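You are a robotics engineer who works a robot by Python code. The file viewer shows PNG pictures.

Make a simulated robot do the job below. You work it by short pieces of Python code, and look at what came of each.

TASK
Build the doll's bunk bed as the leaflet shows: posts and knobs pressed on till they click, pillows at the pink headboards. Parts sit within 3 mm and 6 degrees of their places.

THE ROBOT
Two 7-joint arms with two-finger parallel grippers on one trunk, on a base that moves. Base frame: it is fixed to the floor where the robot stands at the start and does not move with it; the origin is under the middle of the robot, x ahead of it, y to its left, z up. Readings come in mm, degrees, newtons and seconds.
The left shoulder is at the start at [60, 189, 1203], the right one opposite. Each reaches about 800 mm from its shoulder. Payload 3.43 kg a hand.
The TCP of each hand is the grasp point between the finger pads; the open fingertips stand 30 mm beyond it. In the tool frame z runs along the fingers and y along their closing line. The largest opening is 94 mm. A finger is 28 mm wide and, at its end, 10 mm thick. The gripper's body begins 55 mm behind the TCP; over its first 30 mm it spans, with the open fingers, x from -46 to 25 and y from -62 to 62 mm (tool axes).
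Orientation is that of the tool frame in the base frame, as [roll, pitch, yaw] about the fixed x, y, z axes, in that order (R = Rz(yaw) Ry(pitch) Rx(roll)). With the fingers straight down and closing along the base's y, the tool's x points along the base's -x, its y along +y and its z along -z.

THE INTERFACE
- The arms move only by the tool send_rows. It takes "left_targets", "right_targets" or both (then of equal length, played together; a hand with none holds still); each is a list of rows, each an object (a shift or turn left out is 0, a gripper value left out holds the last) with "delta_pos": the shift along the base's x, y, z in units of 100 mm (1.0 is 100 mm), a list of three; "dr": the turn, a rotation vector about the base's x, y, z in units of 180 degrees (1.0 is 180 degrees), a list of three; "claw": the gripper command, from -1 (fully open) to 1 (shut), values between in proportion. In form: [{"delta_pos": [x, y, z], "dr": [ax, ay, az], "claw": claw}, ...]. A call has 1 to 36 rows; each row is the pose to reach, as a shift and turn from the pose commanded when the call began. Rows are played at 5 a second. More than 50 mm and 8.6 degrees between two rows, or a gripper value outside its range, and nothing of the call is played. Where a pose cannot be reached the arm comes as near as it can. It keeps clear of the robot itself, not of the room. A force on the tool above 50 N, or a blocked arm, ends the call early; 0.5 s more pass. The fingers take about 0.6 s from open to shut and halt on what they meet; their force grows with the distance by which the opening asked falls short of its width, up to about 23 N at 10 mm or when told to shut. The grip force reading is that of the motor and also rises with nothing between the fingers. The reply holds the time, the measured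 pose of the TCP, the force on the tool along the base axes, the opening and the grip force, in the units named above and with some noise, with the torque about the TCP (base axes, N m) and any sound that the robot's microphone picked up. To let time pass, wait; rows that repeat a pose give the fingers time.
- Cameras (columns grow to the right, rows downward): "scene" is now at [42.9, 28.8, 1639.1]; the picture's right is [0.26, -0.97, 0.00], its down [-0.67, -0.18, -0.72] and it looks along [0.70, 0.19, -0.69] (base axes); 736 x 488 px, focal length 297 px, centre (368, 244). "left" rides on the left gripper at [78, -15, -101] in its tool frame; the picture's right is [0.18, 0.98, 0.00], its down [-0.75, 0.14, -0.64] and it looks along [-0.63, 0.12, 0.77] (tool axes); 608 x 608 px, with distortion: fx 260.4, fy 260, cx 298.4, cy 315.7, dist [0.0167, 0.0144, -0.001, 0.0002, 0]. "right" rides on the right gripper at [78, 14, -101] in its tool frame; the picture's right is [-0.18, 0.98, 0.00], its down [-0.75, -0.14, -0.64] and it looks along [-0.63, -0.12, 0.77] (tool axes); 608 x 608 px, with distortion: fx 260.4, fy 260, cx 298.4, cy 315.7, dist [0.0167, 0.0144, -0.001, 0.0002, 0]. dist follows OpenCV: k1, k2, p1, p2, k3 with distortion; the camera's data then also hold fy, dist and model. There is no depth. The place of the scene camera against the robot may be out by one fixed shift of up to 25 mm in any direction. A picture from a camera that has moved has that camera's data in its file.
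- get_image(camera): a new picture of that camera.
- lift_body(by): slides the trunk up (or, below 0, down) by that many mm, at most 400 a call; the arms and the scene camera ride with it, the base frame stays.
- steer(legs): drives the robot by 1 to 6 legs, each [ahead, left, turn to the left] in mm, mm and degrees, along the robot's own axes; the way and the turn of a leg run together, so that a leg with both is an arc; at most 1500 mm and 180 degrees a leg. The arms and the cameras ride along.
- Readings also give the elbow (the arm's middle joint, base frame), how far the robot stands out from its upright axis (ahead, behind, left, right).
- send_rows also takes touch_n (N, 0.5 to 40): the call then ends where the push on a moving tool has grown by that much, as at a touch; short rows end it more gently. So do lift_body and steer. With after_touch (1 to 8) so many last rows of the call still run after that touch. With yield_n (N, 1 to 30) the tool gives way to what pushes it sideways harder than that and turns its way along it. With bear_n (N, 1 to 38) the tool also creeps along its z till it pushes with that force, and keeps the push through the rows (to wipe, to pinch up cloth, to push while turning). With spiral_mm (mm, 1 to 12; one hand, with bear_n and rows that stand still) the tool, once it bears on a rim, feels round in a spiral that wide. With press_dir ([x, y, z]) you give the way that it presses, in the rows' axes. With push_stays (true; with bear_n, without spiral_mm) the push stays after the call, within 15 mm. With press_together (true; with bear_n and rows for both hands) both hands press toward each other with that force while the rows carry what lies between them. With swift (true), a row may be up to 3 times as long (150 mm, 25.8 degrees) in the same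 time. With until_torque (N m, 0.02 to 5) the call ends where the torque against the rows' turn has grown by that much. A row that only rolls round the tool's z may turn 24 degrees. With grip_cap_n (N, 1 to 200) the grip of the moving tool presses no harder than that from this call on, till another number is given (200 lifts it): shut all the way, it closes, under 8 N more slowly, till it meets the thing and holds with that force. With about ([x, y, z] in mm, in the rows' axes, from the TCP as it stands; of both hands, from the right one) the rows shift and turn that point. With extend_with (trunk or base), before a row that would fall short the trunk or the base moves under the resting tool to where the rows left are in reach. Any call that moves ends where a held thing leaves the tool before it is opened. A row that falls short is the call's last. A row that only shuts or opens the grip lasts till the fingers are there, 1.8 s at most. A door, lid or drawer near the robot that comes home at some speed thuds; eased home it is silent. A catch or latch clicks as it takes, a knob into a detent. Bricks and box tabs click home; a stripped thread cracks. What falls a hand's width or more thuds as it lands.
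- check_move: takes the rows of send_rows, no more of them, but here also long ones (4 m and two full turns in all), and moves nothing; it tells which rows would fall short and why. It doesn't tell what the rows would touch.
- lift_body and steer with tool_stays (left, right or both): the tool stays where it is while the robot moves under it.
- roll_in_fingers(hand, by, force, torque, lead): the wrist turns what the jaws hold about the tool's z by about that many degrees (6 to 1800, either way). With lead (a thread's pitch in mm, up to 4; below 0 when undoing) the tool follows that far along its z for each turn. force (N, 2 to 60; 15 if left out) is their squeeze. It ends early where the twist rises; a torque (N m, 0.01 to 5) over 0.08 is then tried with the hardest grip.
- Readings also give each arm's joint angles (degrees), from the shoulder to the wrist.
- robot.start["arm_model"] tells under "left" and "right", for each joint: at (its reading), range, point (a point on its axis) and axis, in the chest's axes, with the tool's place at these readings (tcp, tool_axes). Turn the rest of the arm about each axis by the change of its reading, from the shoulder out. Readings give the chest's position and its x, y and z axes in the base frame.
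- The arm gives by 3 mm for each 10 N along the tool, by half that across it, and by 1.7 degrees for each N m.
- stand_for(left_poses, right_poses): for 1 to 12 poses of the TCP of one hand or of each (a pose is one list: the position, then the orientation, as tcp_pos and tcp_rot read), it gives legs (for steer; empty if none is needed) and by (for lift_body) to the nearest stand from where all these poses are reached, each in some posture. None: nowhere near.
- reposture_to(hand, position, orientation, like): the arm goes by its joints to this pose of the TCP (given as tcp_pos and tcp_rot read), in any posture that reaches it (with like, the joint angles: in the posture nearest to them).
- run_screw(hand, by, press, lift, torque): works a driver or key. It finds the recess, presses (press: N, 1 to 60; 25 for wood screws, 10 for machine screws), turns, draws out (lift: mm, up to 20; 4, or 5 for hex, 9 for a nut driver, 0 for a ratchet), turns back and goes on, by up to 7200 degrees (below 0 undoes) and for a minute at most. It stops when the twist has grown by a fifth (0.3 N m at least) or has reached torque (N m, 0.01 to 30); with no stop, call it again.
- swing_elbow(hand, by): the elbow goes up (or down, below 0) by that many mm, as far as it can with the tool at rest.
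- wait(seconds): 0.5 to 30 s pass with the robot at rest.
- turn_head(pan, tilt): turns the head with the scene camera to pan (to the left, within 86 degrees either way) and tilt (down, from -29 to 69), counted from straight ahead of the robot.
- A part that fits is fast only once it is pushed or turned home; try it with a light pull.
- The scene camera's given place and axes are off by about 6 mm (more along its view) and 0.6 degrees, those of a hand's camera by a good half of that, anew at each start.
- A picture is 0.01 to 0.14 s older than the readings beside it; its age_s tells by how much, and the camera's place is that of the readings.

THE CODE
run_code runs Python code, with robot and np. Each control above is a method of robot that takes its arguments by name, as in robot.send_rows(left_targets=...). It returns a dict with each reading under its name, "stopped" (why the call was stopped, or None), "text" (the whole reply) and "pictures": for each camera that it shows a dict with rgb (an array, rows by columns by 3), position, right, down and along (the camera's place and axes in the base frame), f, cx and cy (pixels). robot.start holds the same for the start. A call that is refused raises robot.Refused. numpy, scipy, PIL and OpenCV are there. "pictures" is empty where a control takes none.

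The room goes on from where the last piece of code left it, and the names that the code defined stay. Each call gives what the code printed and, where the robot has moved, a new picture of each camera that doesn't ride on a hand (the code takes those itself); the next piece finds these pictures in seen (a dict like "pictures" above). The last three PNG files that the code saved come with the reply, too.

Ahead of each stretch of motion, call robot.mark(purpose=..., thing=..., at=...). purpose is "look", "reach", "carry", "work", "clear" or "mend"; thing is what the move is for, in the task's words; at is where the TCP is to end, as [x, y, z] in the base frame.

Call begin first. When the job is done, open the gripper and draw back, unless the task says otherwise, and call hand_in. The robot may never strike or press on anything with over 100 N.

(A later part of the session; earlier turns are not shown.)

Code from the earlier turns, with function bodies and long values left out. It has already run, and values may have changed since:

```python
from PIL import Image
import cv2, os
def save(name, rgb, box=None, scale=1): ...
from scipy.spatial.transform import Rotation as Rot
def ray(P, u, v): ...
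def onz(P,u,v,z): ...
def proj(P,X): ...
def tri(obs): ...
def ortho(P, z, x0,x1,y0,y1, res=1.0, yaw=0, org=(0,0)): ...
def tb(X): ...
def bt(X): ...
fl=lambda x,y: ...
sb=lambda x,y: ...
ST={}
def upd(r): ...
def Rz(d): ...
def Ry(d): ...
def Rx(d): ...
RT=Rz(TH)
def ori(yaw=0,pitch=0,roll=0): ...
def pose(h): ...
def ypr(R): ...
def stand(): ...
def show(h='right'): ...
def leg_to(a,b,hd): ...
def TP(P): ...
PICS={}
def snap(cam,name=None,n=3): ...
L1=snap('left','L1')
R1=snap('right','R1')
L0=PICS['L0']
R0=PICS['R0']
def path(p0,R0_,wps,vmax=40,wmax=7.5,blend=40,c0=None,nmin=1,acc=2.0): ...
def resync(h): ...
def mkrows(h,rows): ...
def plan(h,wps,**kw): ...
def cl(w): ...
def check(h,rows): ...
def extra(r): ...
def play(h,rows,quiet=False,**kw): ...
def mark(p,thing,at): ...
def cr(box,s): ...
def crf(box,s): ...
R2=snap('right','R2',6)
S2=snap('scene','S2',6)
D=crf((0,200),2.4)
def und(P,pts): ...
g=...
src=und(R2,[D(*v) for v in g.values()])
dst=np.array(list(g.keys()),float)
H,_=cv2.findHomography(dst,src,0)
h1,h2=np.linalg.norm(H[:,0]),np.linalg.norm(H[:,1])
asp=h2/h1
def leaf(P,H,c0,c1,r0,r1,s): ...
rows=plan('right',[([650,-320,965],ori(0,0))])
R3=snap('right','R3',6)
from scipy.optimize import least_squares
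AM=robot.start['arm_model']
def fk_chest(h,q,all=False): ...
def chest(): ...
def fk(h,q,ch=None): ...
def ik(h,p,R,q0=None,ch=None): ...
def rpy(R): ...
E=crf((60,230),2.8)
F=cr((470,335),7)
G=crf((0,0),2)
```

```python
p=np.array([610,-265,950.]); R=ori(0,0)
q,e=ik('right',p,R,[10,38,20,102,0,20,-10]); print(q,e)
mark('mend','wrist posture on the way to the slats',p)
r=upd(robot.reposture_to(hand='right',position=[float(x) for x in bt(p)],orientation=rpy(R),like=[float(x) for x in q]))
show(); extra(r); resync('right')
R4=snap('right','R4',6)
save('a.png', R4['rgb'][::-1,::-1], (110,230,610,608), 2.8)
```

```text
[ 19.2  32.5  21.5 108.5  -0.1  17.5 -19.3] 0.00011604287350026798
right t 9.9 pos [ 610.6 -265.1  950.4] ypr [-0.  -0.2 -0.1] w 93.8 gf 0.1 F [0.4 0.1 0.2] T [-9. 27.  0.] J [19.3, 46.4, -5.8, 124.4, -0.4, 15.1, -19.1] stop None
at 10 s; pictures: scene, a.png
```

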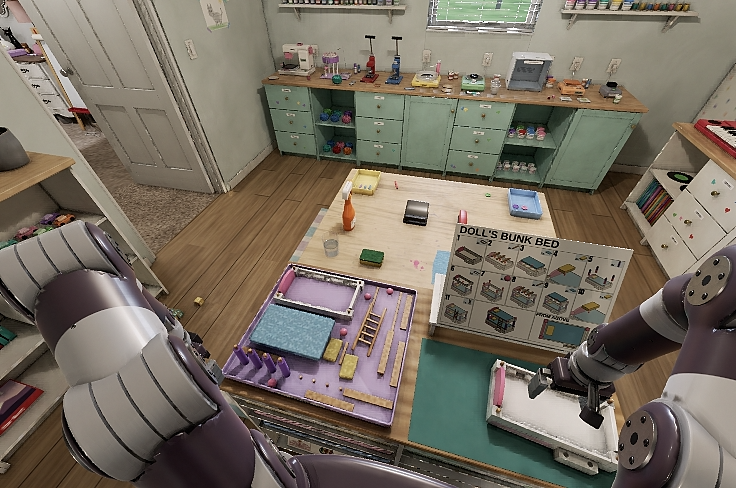

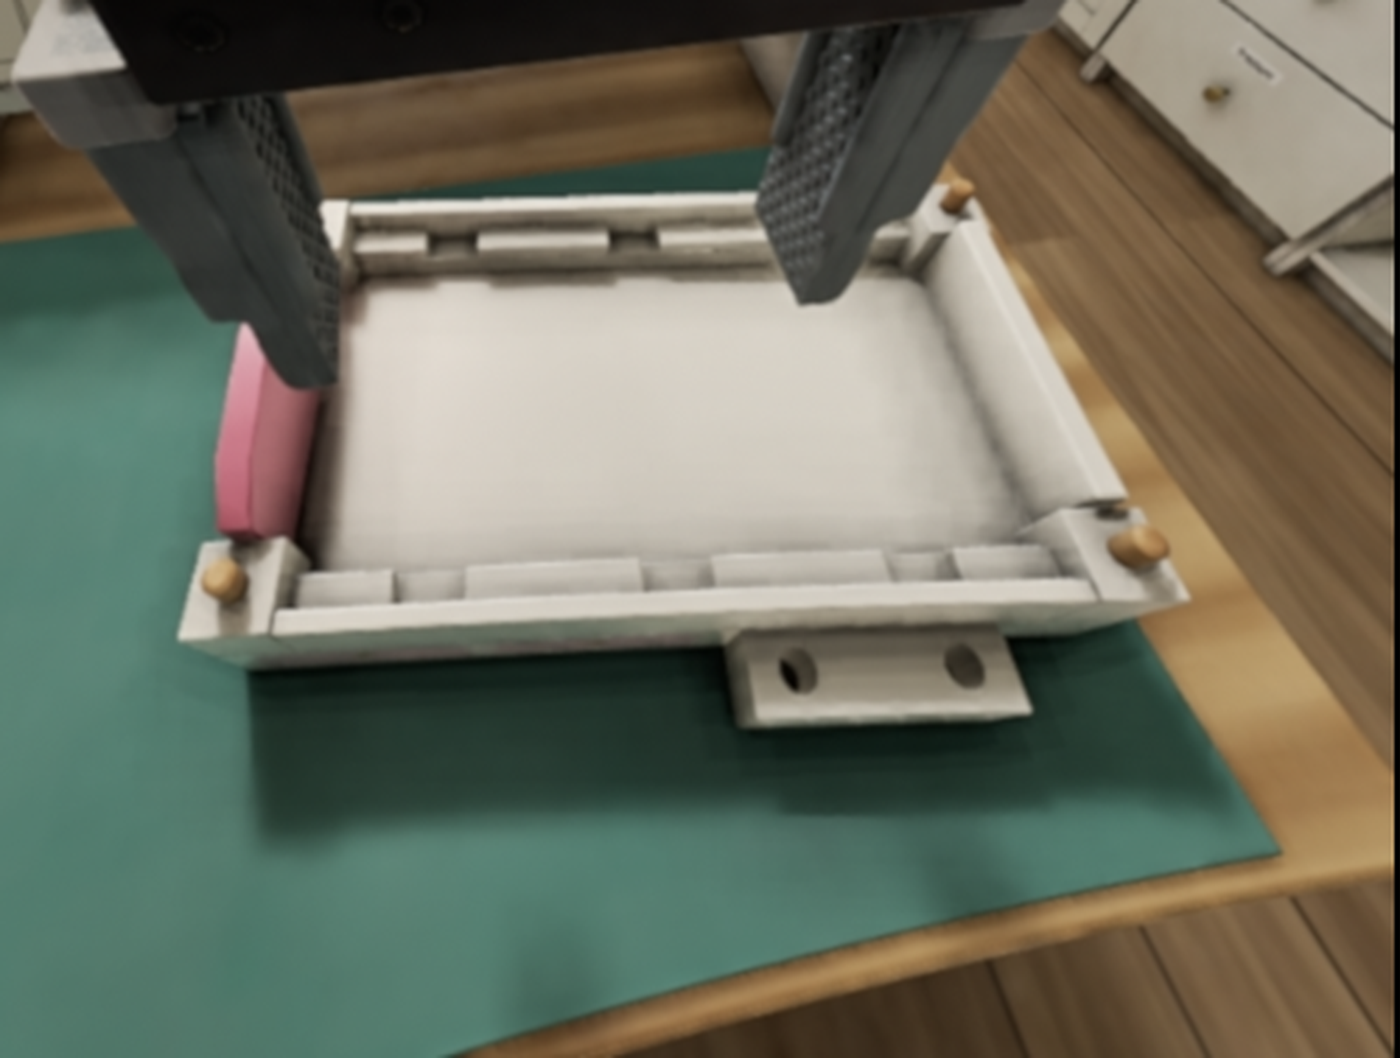

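```python
from PIL import ImageDraw
def camtool(P):
    p,R=P['tcp']; return R.T@(P['position']-p), R.T@np.stack([P['right'],P['down'],P['along']],1)
np.set_printoptions(precision=4,suppress=True)
for k in('R1','R2','R3','R4'):
    t,M=camtool(PICS[k]); print(k,t,M.T.ravel())
np.set_printoptions(precision=1,suppress=True)
def view(P,box,s,name=None,pts=(),lines=(),flip=True,grid=0,gamma=1.0,sharp=0):
    """crop (in flipped coords if flip) with overlays of 3D table-frame points/lines"""
    rgb=P['rgb'][::-1,::-1] if flip else P['rgb']; Hh,Ww=rgb.shape[:2]
    a=rgb.astype(np.float32)
    if sharp: a=np.clip(a+sharp*(a-cv2.GaussianBlur(a,(0,0),1.2)),0,255)
    if gamma!=1: a=255*(a/255)**gamma
    im=Image.fromarray(a.astype(np.uint8)).crop(box); im=im.resize((int(im.width*s),int(im.height*s)),Image.BICUBIC)
    d=ImageDraw.Draw(im)
    def to(X):
        uv=np.atleast_2d(proj(P,X))
        if flip: uv=np.array([Ww-1,Hh-1])-uv
        return (uv-np.array(box[:2])+.5)*s-.5
    for X in pts:
        x,y=to(X)[0]; d.line([x-5,y,x+5,y],fill=(255,0,0)); d.line([x,y-5,x,y+5],fill=(255,0,0))
    for Ln in lines:
        Ln=np.array(Ln,float); Q=np.vstack([np.linspace(Ln[i],Ln[i+1],8) for i in range(len(Ln)-1)])
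        d.line([tuple(x) for x in to(Q)],fill=(255,0,0),width=1)
    if name: im.save(name)
    return im
def fingers(P,w):
    p,R=P['tcp']; out=[]
    for s in(1,-1):
        out.append([p+R@np.array(x) for x in[(14,s*w/2,-30),(14,s*w/2,30),(-14,s*w/2,30),(-14,s*w/2,-30)]])
        out.append([p+R@np.array(x) for x in[(14,s*w/2,30),(14,s*(w/2+10),30),(14,s*(w/2+10),15)]])
    return out
view(R2,(120,240,260,390),8,'a.png',lines=fingers(R2,93.8),gamma=.7)
view(R2,(350,220,490,370),8,'b.png',lines=fingers(R2,93.8),gamma=.7)
view(L1,(130,190,520,390),3.5,'c.png',lines=fingers(L1,93.8),gamma=.7)
```

```text
R1 [ 77.5738  12.7126 -99.8978] [-0.1841  0.983  -0.0016 -0.7536 -0.1422 -0.6418 -0.631  -0.1169  0.7669]
R2 [ 76.6386  12.878  -99.6339] [-0.1835  0.983  -0.0013 -0.7543 -0.1416 -0.641  -0.6302 -0.1166  0.7675]
R3 [ 77.2802  15.3713 -99.3184] [-0.1831  0.9831 -0.0028 -0.752  -0.1418 -0.6438 -0.6333 -0.1158  0.7651]
R4 [ 78.3034  14.4825 -99.4527] [-0.1835  0.9831  0.001  -0.7538 -0.1401 -0.6421 -0.631  -0.1186  0.7666]
at 10 s; pictures: a.png, b.png, c.png
```

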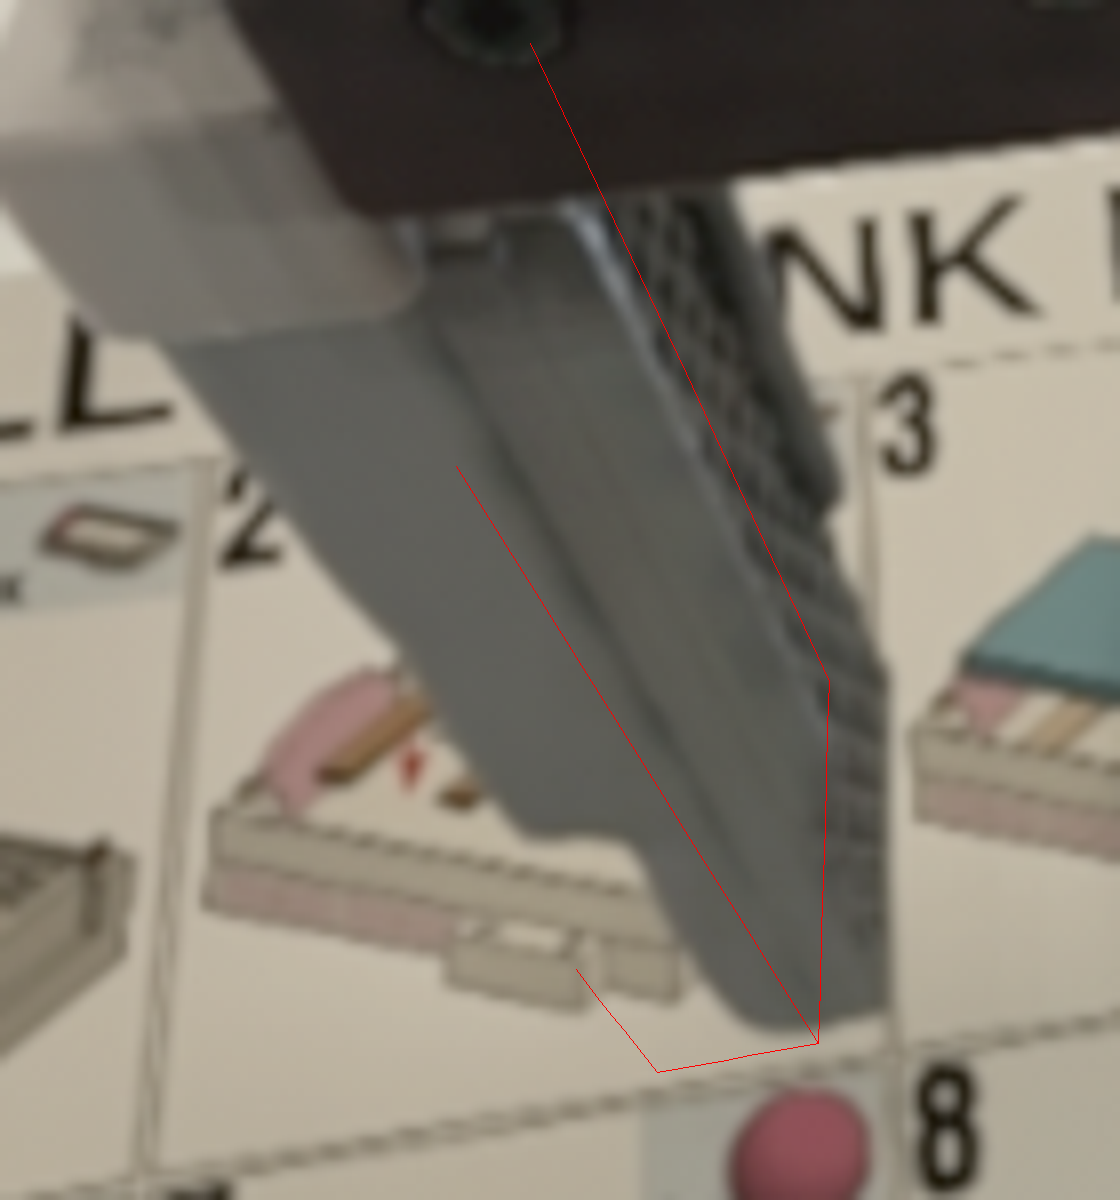

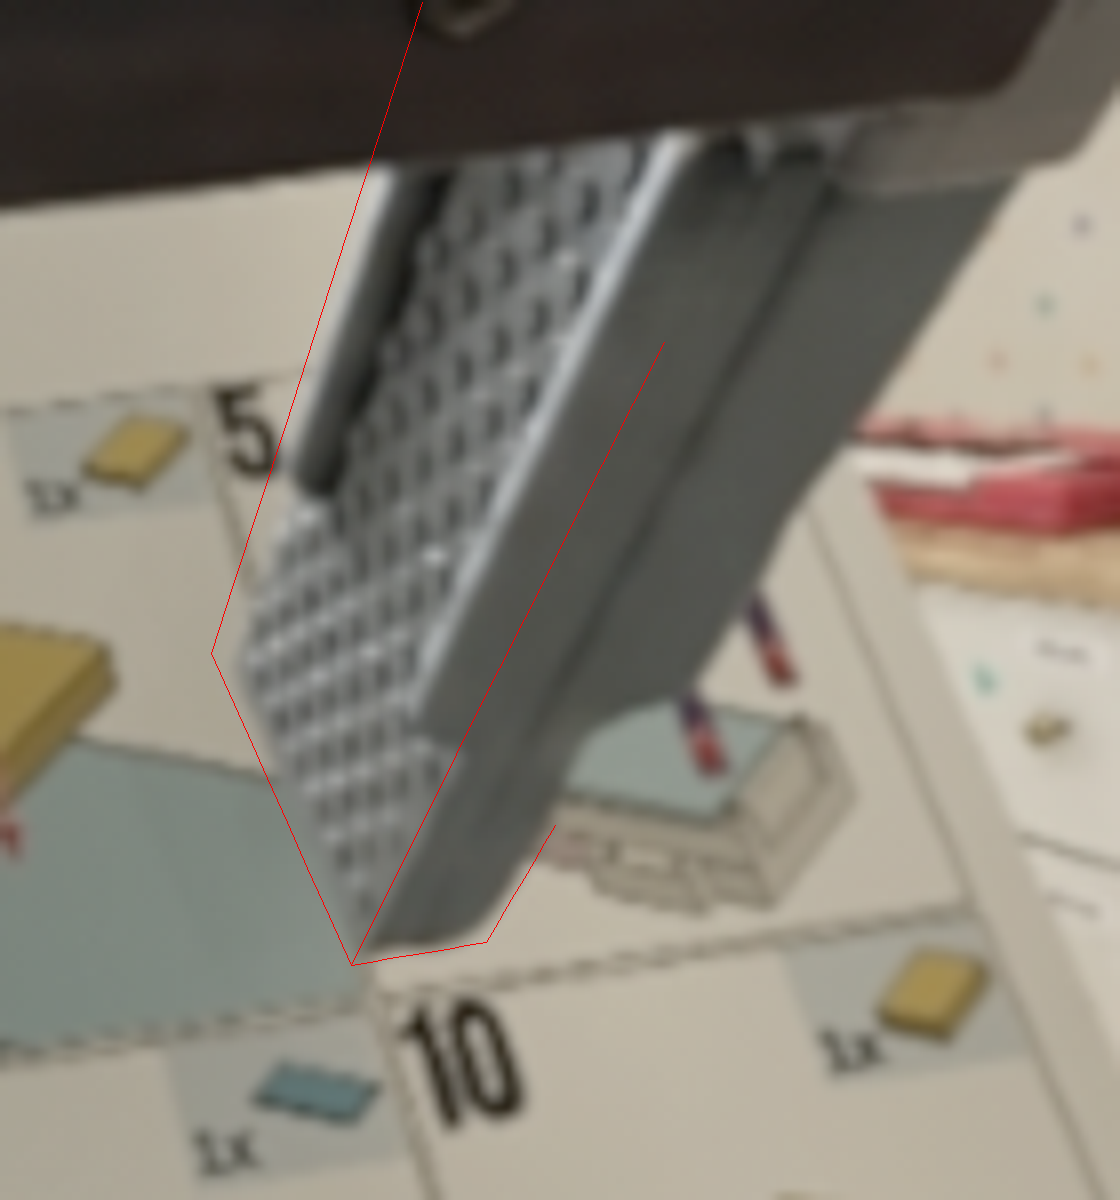

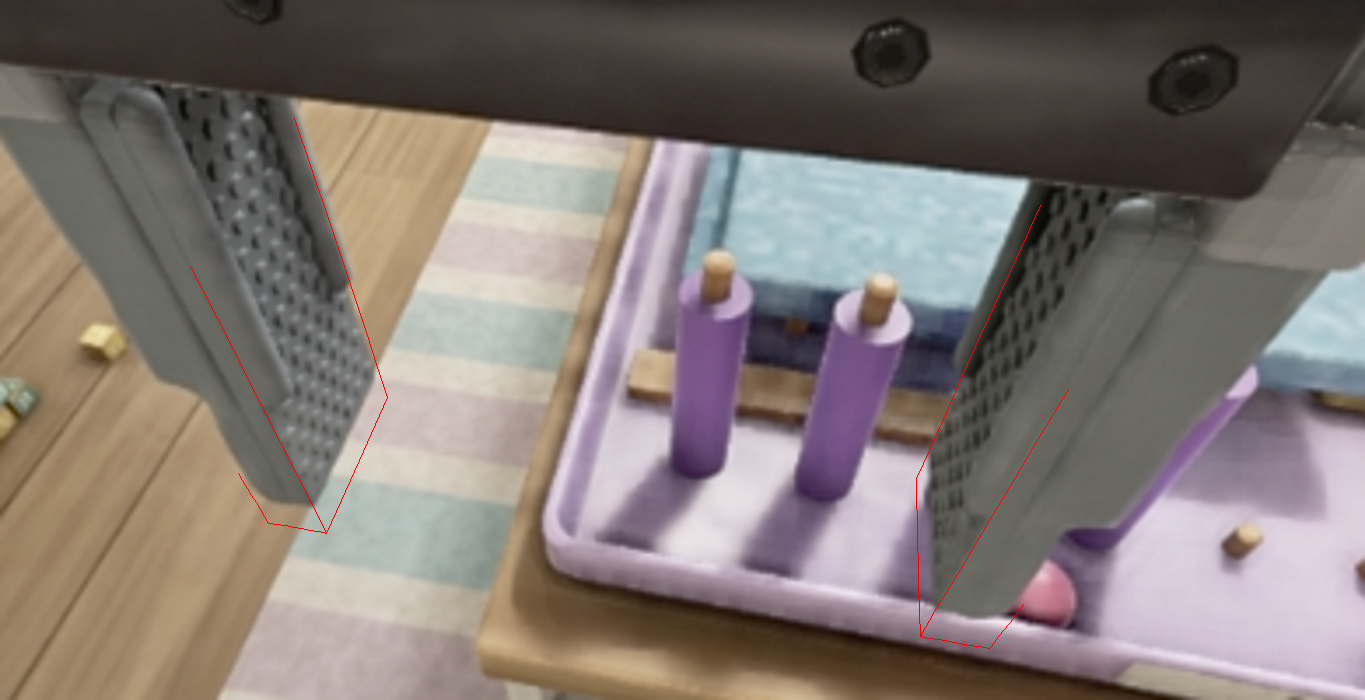

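```python
np.set_printoptions(precision=2,suppress=True)
Ps=[robot.get_image(camera='right')['pictures']['right'] for i in range(8)]
for P in Ps: print(tb(P['position']), np.round(P['along'],4).tolist(), P['age_s'])
for i in range(4):
    r=upd(robot.wait(seconds=0.5)); p,R=pose('right'); print(p,ypr(R),stand(),ST['chest position'],ST['time_s'])
    P=robot.get_image(camera='right')['pictures']['right']; print('   ',R.T@(tb(P['position'])-p))
```

```text
[ 532.67 -250.48 1050.1 ] [0.6182, 0.1644, -0.7686] 0.075
[ 532.67 -250.48 1050.1 ] [0.6182, 0.1644, -0.7686] 0.075
[ 532.67 -250.48 1050.1 ] [0.6182, 0.1644, -0.7686] 0.075
[ 532.67 -250.48 1050.1 ] [0.6182, 0.1644, -0.7686] 0.075
[ 532.67 -250.48 1050.1 ] [0.6182, 0.1644, -0.7686] 0.075
[ 532.67 -250.48 1050.1 ] [0.6182, 0.1644, -0.7686] 0.075
[ 532.67 -250.48 1050.1 ] [0.6182, 0.1644, -0.7686] 0.075
[ 532.67 -250.48 1050.1 ] [0.6182, 0.1644, -0.7686] 0.075
[ 610.77 -265.31  950.4 ] [-0.  -0.2 -0.1] [222.32  39.72  -0.3 ] [183.7, 134.4, 1199.8] 10.4
    [ 78.3   14.48 -99.35]
[ 610.86 -265.35  950.4 ] [-0.  -0.2 -0.1] [222.32  39.72  -0.3 ] [183.7, 134.4, 1199.8] 10.9
    [ 78.39  14.53 -99.35]
[ 610.86 -265.35  950.4 ] [-0.  -0.2 -0.1] [222.32  39.72  -0.3 ] [183.7, 134.4, 1199.8] 11.4
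    [ 78.39  14.53 -99.35]
[ 610.86 -265.35  950.4 ] [-0.  -0.2 -0.1] [222.32  39.72  -0.3 ] [183.7, 134.4, 1199.8] 11.9
    [ 78.39  14.53 -99.35]
at 12 s; pictures: scene
```

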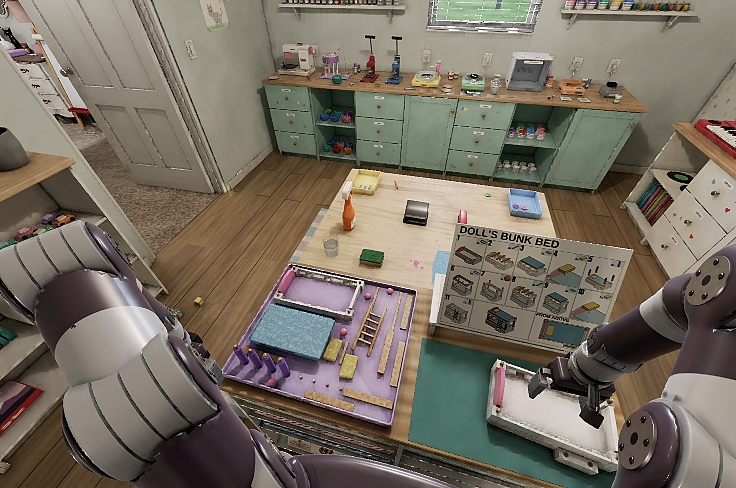

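```python
view(R1,(320,230,608,400),5,'a.png',sharp=1)
view(R4,(160,270,400,500),6,'b.png',sharp=1)
view(R4,(340,270,580,500),6,'c.png',sharp=1)
```

```text
at 12 s; pictures: a.png, b.png, c.png
```

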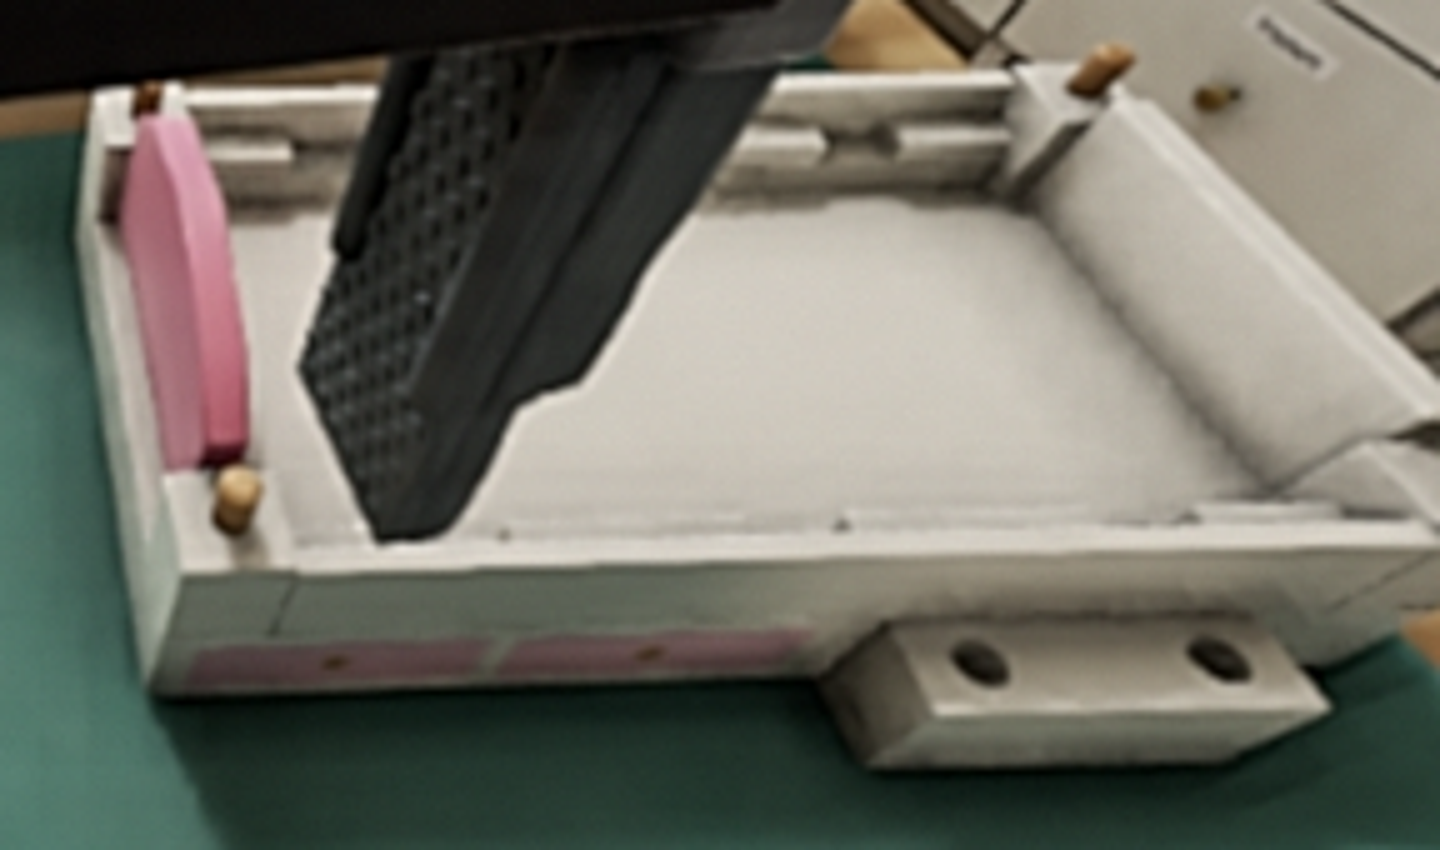

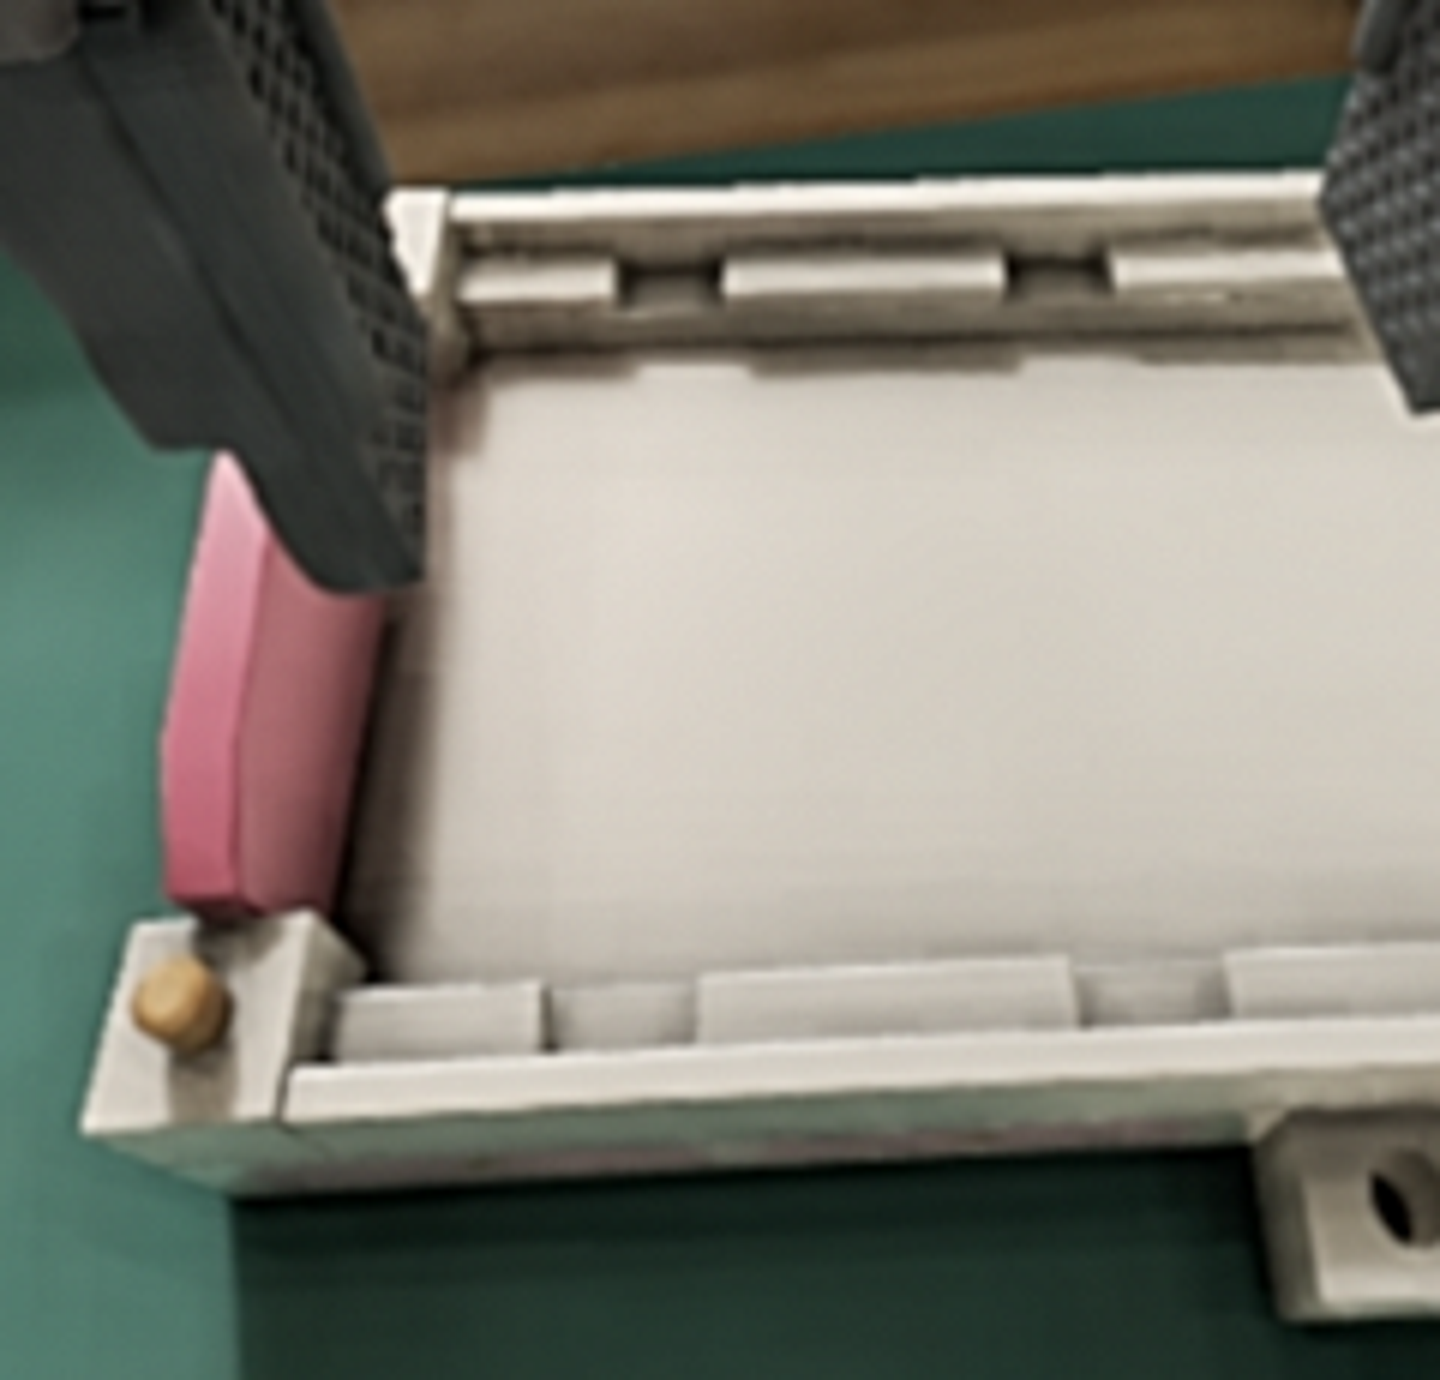

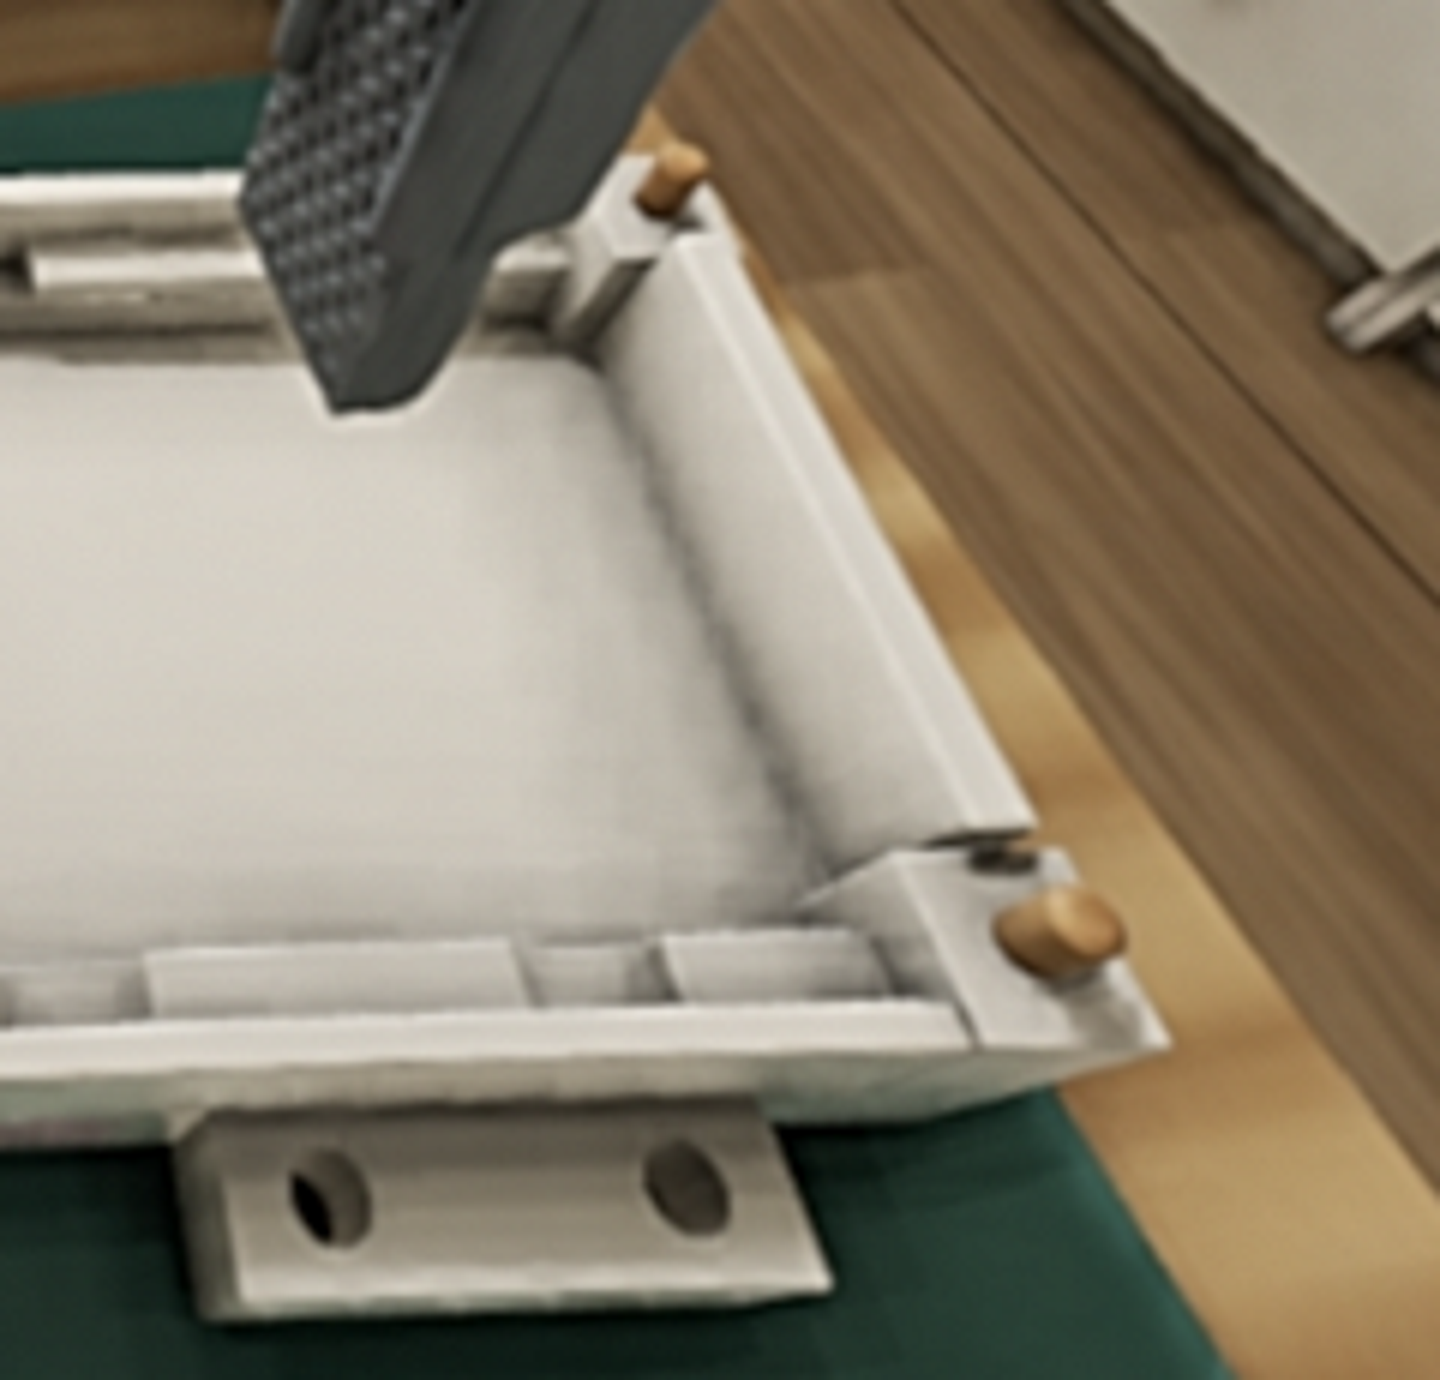

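```python
view(R3,(160,390,520,480),4,'a.png',sharp=1)
view(R3,(200,230,420,380),6,'b.png',sharp=1)
view(R2,(330,440,570,600),6,'c.png',sharp=1)
```

```text
at 12 s; pictures: a.png, b.png, c.png
```

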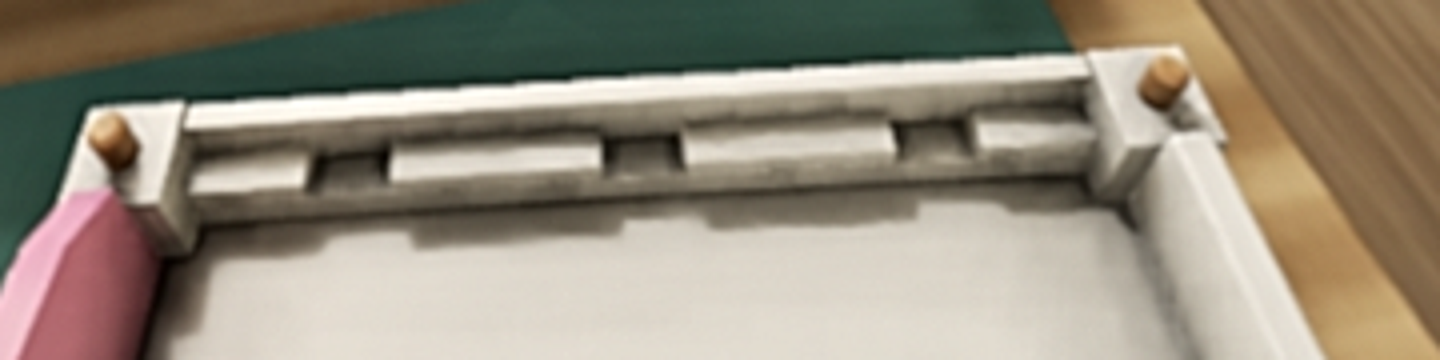

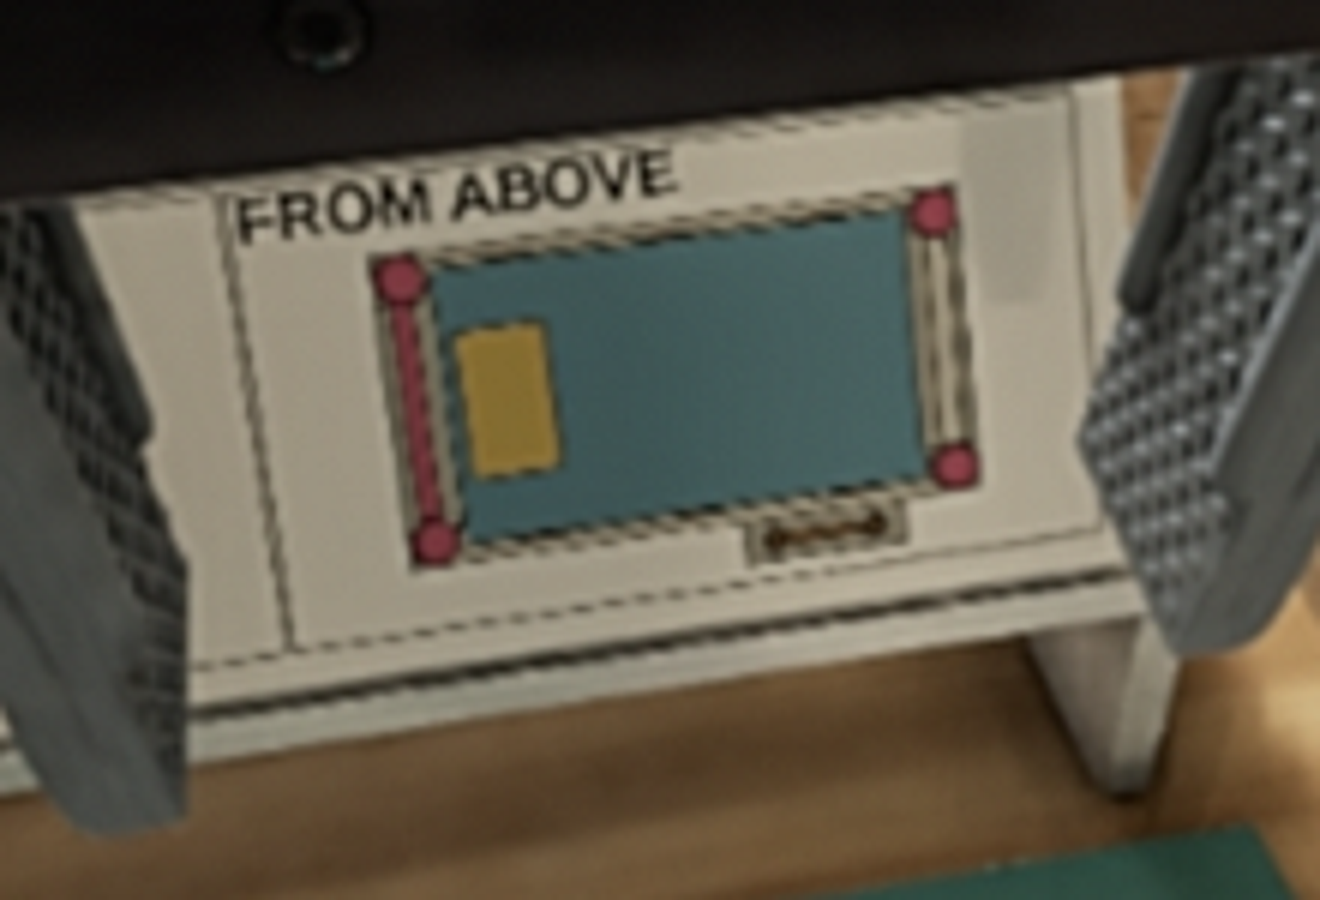

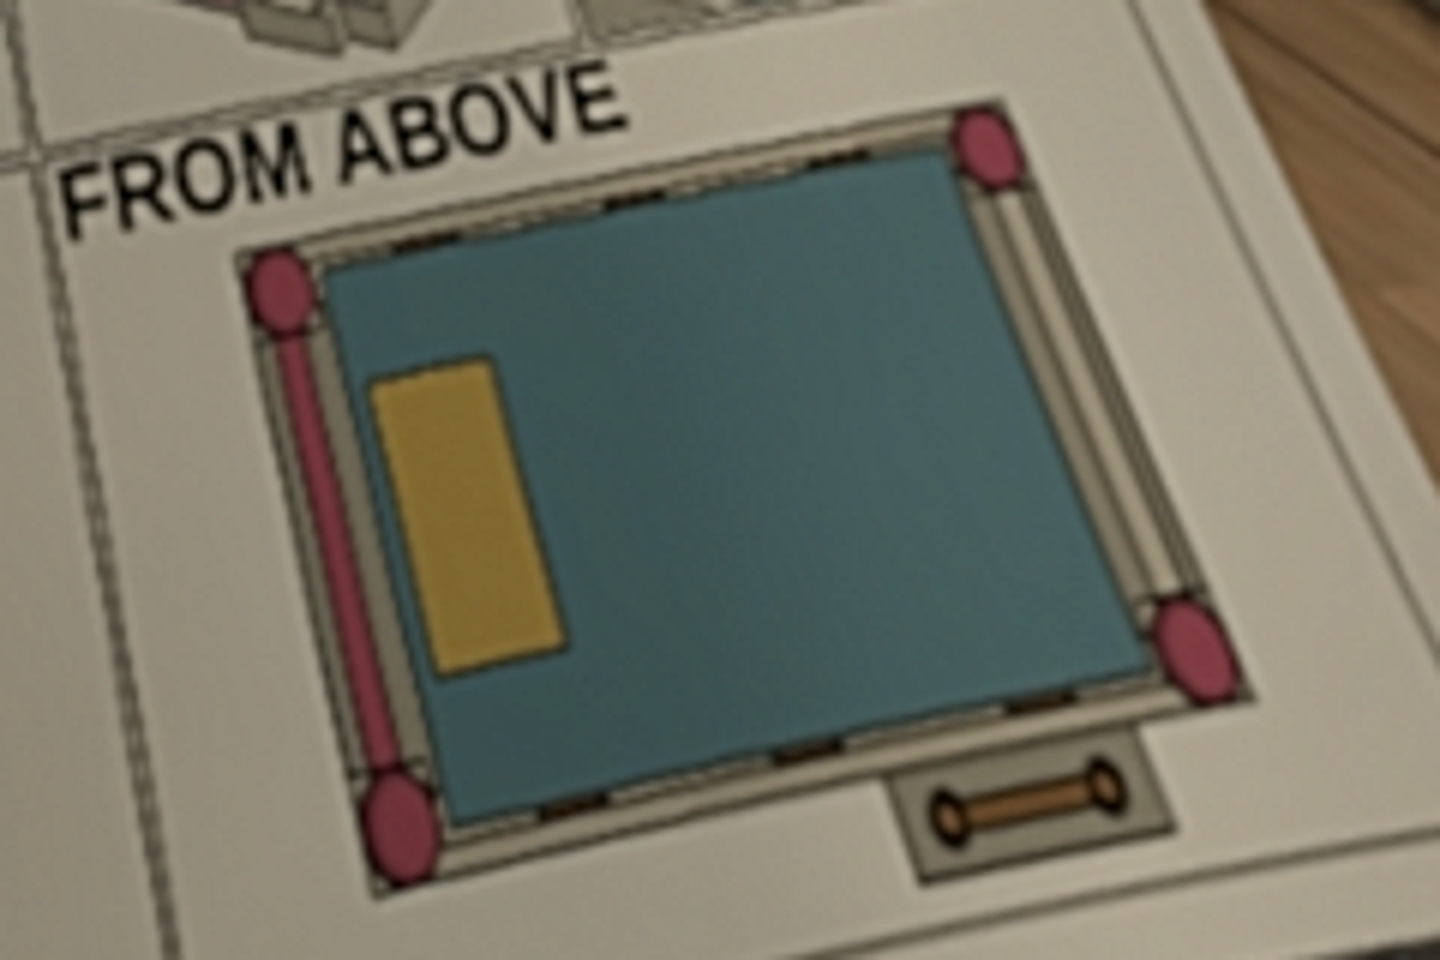

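```python
MN={'right':(np.array([78,14,-101.]),np.array([[-0.1835,0.983,-0.0012],[-0.7538,-0.1414,-0.642],[-0.6313,-0.117,0.7666]]).T),
    'left':(np.array([78,-15,-101.]),camtool(L1)[1])}
for h in MN: MN[h]=(MN[h][0],Rot.from_matrix(MN[h][1]).as_matrix())
def camR(P): return Rot.from_matrix(np.stack([P['right'],P['down'],P['along']],1)).as_matrix()
def tcp_cam(P):  # TCP pose implied by the given camera pose
    t,M=MN[P['cam']]; R=camR(P)@M.T; return P['position']-R@t, R
def corr(P,m,dp=None):
    """m: 6 mount corrections (tool axes: mm, deg)"""
    p,R=tcp_cam(P); t,M=MN[P['cam']]
    if dp is not None: p=p+dp[:3]; R=Rot.from_rotvec(np.radians(dp[3:])).as_matrix()@R
    Q=dict(P); Q['position']=p+R@(t+m[:3]); C=R@Rot.from_rotvec(np.radians(m[3:])).as_matrix()@M
    Q['right'],Q['down'],Q['along']=C.T; Q['tcpc']=(p,R); return Q
R0['cam']='right'; L0['cam']='left'
b4=crf((160,270),6); c4=crf((340,270),6); a1=crf((320,230),5); a3=crf((160,390),4); b3=crf((200,230),6); c2=crf((330,440),6)
OB=[]
def add(pic,f,lst):
    for e,xy in lst: OB.append((pic,e,f(*xy)))
add('R4',b4,[('-HW,HL,zt',(82,1131)),('-HW,HL-B,zt',(276,1126)),('-HW+B,HL,zt',(133,924)),('-HW+B,HL-B,zt',(314,911)),('HW,HL-B,zt',(446,191)),('-HW,HL,zm',(232,1198)),('-LI,NS+NW,zl',(541,981)),('-LI,NS-NW,zl',(700,975)),('-LI,NW,zl',(1065,956)),('-LI,-NW,zl',(1224,952))])
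add('R4',c4,[('-LI,-NS+NW,zl',(510,938)),('-LI,-NS-NW,zl',(661,934)),('-HW,-HL,zt',(1172,1047)),('-HW,-HL+B,zt',(980,1050)),('-HW+B,-HL+B,zt',(893,851)),('-HW+B,-HL,zt',(1060,849)),('HW-B,-HL+B,zt',(613,260)),('-LX,LY1,zh',(331,1198)),('-LX,LY2,zh',(686,1187))])
add('R1',a1,[('-HW,HL,zt',(180,573)),('-HW,HL-B,zt',(296,571)),('-HW+B,HL,zt',(163,474)),('-HW,HL,zm',(150,698)),('HW,HL,zt',(93,90)),('HW,HL-B,zt',(183,85)),('HW,-HL+B,zt',(1012,66)),('HW-B,-HL+B,zt',(1060,121)),('-HW+B,-HL+B,zt',(1367,441)),('-LX,LY1,zh',(980,663)),('-LX,LY2,zh',(1220,659))])
add('R3',a3,[('HW,HL,zt',(90,106)),('HW,HL-B,zt',(184,101)),('HW-B,HL-B,zt',(160,205)),('HW,-HL+B,zt',(1088,51)),('HW,-HL,zt',(1180,45)),('HW-B,-HL+B,zt',(1130,147)),('HW-B,-HL,zt',(1226,140))])
FREE={'k1':[('R3',b3(401,279)),('R2',c2(280,291))],'k2':[('R3',b3(932,213)),('R2',c2(987,148))],'k3':[('R3',b3(436,542)),('R2',c2(400,827))],'k4':[('R3',b3(954,466)),('R2',c2(1196,650))]}
fa=crf((120,240),8); fb=crf((350,220),8)
FING={'right':[((1,1),fa(888,1003)),((-1,1),fa(888,675)),((1,-1),fb(362,950)),((-1,-1),fb(236,660))]}
BED=dict(ca=645,cb=-320,psi=-7,HW=77,HL=143,B=25,zt=810,zm=755,zl=798,LI=61,NS=77,NW=12,LX=88,LY1=-36,LY2=-87,zh=775)
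def bedpt(X,Bd=None):
    Bd=Bd or BED; return Rz(Bd['psi'])@np.array([X[0],X[1],0.])+np.array([Bd['ca'],Bd['cb'],X[2]])
def ba(fing_w=1.0,verbose=True):
    keys=list(BED); pics=sorted({o[0] for o in OB}|{p for v in FREE.values() for p,_ in v})
    fr0=[tri([(PICS[p],*uv) for p,uv in v])[0] for v in FREE.values()]
    x0=np.concatenate([np.zeros(6),[47,13.5,30],[BED[k] for k in keys],np.zeros(6*len(pics)),np.ravel(fr0)])
    def un(x):
        i=9; Bd=dict(zip(keys,x[i:i+len(keys)])); i+=len(keys); dp=x[i:i+6*len(pics)].reshape(-1,6); i+=6*len(pics)
        return x[:6],x[6:9],Bd,dp,x[i:].reshape(-1,3)
    def f(x):
        m,fg,Bd,dp,fr=un(x); Q={p:corr(PICS[p],m,d) for p,d in zip(pics,dp)}; r=[]
        for p,e,uv in OB: r.append((proj(Q[p],bedpt(eval(e,{},Bd),Bd))-uv)/0.5)
        for X,v in zip(fr,FREE.values()):
            for p,uv in v: r.append((proj(Q[p],X)-uv)/0.5)
        q=Q[pics[0]]; p,R=q['tcpc']
        for (sx,sy),uv in FING['right']: r.append((proj(q,p+R@np.array([sx*fg[1],sy*fg[0],fg[2]]))-uv)/0.7*fing_w)
        r+= [m[:3]/3.5,m[3:]/0.35,(fg-[47,13.5,30])/[1,1,1],(dp/np.array([.2,.2,.2,.03,.03,.03])).ravel()]
        return np.concatenate(r)
    s=least_squares(f,x0,loss='soft_l1',f_scale=2); m,fg,Bd,dp,fr=un(s.x)
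    sd=np.sqrt(np.diag(np.linalg.inv(s.jac.T@s.jac)))
    if verbose:
        print('mount',m,'sd',sd[:6],'fing',fg); print({k:round(v,1) for k,v in Bd.items()}); print('dp',dp); print('rms',np.sqrt(np.mean(s.fun[:2*len(OB)]**2))*.5, 'cost',s.cost)
    return m,Bd,s
m,Bd,s=ba(0); m,Bd,s=ba(1); print(s.fun[:2*len(OB)+24].reshape(-1,2).T*.5)
```

```text
mount [  4.19  -0.23 -10.25   0.29  -0.19  -0.19] sd [2.28 3.5  1.47 0.11 0.17 0.09] fing [47.  13.5 30. ]
{'ca': np.float64(632.6), 'cb': np.float64(-305.4), 'psi': np.float64(-8.0), 'HW': np.float64(74.5), 'HL': np.float64(139.1), 'B': np.float64(23.7), 'zt': np.float64(825.3), 'zm': np.float64(764.8), 'zl': np.float64(813.4), 'LI': np.float64(58.0), 'NS': np.float64(74.6), 'NW': np.float64(11.1), 'LX': np.float64(85.5), 'LY1': np.float64(-35.3), 'LY2': np.float64(-85.3), 'zh': np.float64(795.1)}
dp [[-0.08 -0.05 -0.04  0.    0.   -0.  ]
 [-0.    0.01 -0.01  0.    0.   -0.  ]
 [-0.06 -0.22 -0.02 -0.02  0.01  0.  ]
 [ 0.16  0.3   0.08  0.01 -0.01  0.  ]]
rms 0.3855922957091262 cost 27.310341373981036
mount [ 5.8   3.5  -8.91  0.28 -0.2  -0.2 ] sd [0.8  0.41 0.94 0.11 0.16 0.08] fing [48.98 13.92 29.38]
{'ca': np.float64(631.2), 'cb': np.float64(-301.6), 'psi': np.float64(-8.0), 'HW': np.float64(74.6), 'HL': np.float64(139.2), 'B': np.float64(23.7), 'zt': np.float64(823.8), 'zm': np.float64(763.5), 'zl': np.float64(812.0), 'LI': np.float64(58.1), 'NS': np.float64(74.6), 'NW': np.float64(11.1), 'LX': np.float64(85.5), 'LY1': np.float64(-35.3), 'LY2': np.float64(-85.3), 'zh': np.float64(793.7)}
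dp [[-0.09 -0.05 -0.03  0.    0.   -0.  ]
 [-0.02  0.03 -0.04  0.    0.   -0.  ]
 [-0.08 -0.27  0.01 -0.02  0.01 -0.  ]
 [ 0.21  0.29  0.06  0.02 -0.01  0.  ]]
rms 0.38597831204058214 cost 30.808954373816732
[[ 0.33  0.54 -0.32  0.28 -0.11  0.21  0.08  0.12 -0.56  0.08  0.42 -0.19
   0.24 -0.66  0.64  0.03  0.05  0.16  0.02 -0.54 -0.67 -0.3   0.98 -0.28
   0.63  0.18 -0.63  0.77 -0.2  -0.02 -0.51 -0.61  0.29  0.12 -0.08  0.1
  -0.99  0.07 -0.05 -0.06  0.04 -0.09  0.06 -0.11  0.07  0.1  -0.3  -0.02
   0.28]
 [-0.43  0.87 -0.03 -0.56  0.08  0.57 -0.1   0.21 -0.2   0.17 -0.07 -0.01
  -0.15  0.12 -0.06  0.08  0.44  0.15  0.05 -0.29  0.12 -0.15 -0.18  0.35
  -0.24  0.4  -0.04 -0.12 -0.19 -0.07 -0.81 -0.37  0.33  0.4  -0.03  0.34
  -0.37 -0.13  0.08  0.12 -0.08  0.15 -0.07  0.2  -0.11 -0.2  -0.07  0.3
  -0.12]]
at 12 s; pictures: none, as the robot has not moved
```

```python
MOUNT={'right':m.copy(),'left':np.zeros(6)}; BED.update({k:float(v) for k,v in Bd.items()})
def fix(P):
    if P.get('cam','scene')=='scene':
        Q=dict(P); C=camR(P); Q['position']=P['position']+SC[:3]; C=C@Rot.from_rotvec(np.radians(SC[3:])).as_matrix(); Q['right'],Q['down'],Q['along']=C.T; return Q
    return corr(P,MOUNT[P['cam']])
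# scene camera against bed points + mat corners seen by the right hand
R1c=fix(R1); R4c=fix(R4); R3c=fix(R3); zm=BED['zm']
matFL=onz(R1c,*G(333,1013),zm); matFR=onz(R4c,*crf((110,230),2.8)(1280,852),zm); matBR=onz(R3c,*E(976,386),zm); print(matFL,matFR,matBR)
save('a.png',S2['rgb'],(380,320,460,460),8)
e=lambda s:bedpt(eval(s,{},dict(BED)))
so=[(e('-HW,HL,zt'),F(152,562)),(e('HW,HL,zt'),F(193,172)),(e('-HW,-HL,zt'),F(1078,922)),(e('-LX,LY1,zh'),F(667,838)),(e('-LX,LY2,zh'),F(839,906)),(matBR,F(862,298)),(e('-HW,HL,zm'),F(120,613))]
for X,uv in so: print(proj(S2,X)-uv)
print(proj(S2,matFL))
```

```text
[488.99  35.16 763.45] [ 483.3  -452.84  763.45] [ 767.99 -454.    763.45]
[-5.92 -2.39]
[-5.38 -0.24]
[-9.54 -0.95]
[-7.7 -1.8]
[-8.69 -1.61]
[-6.93  0.85]
[-7.61 -2.09]
[402.66 436.42]
at 12 s; pictures: a.png
```

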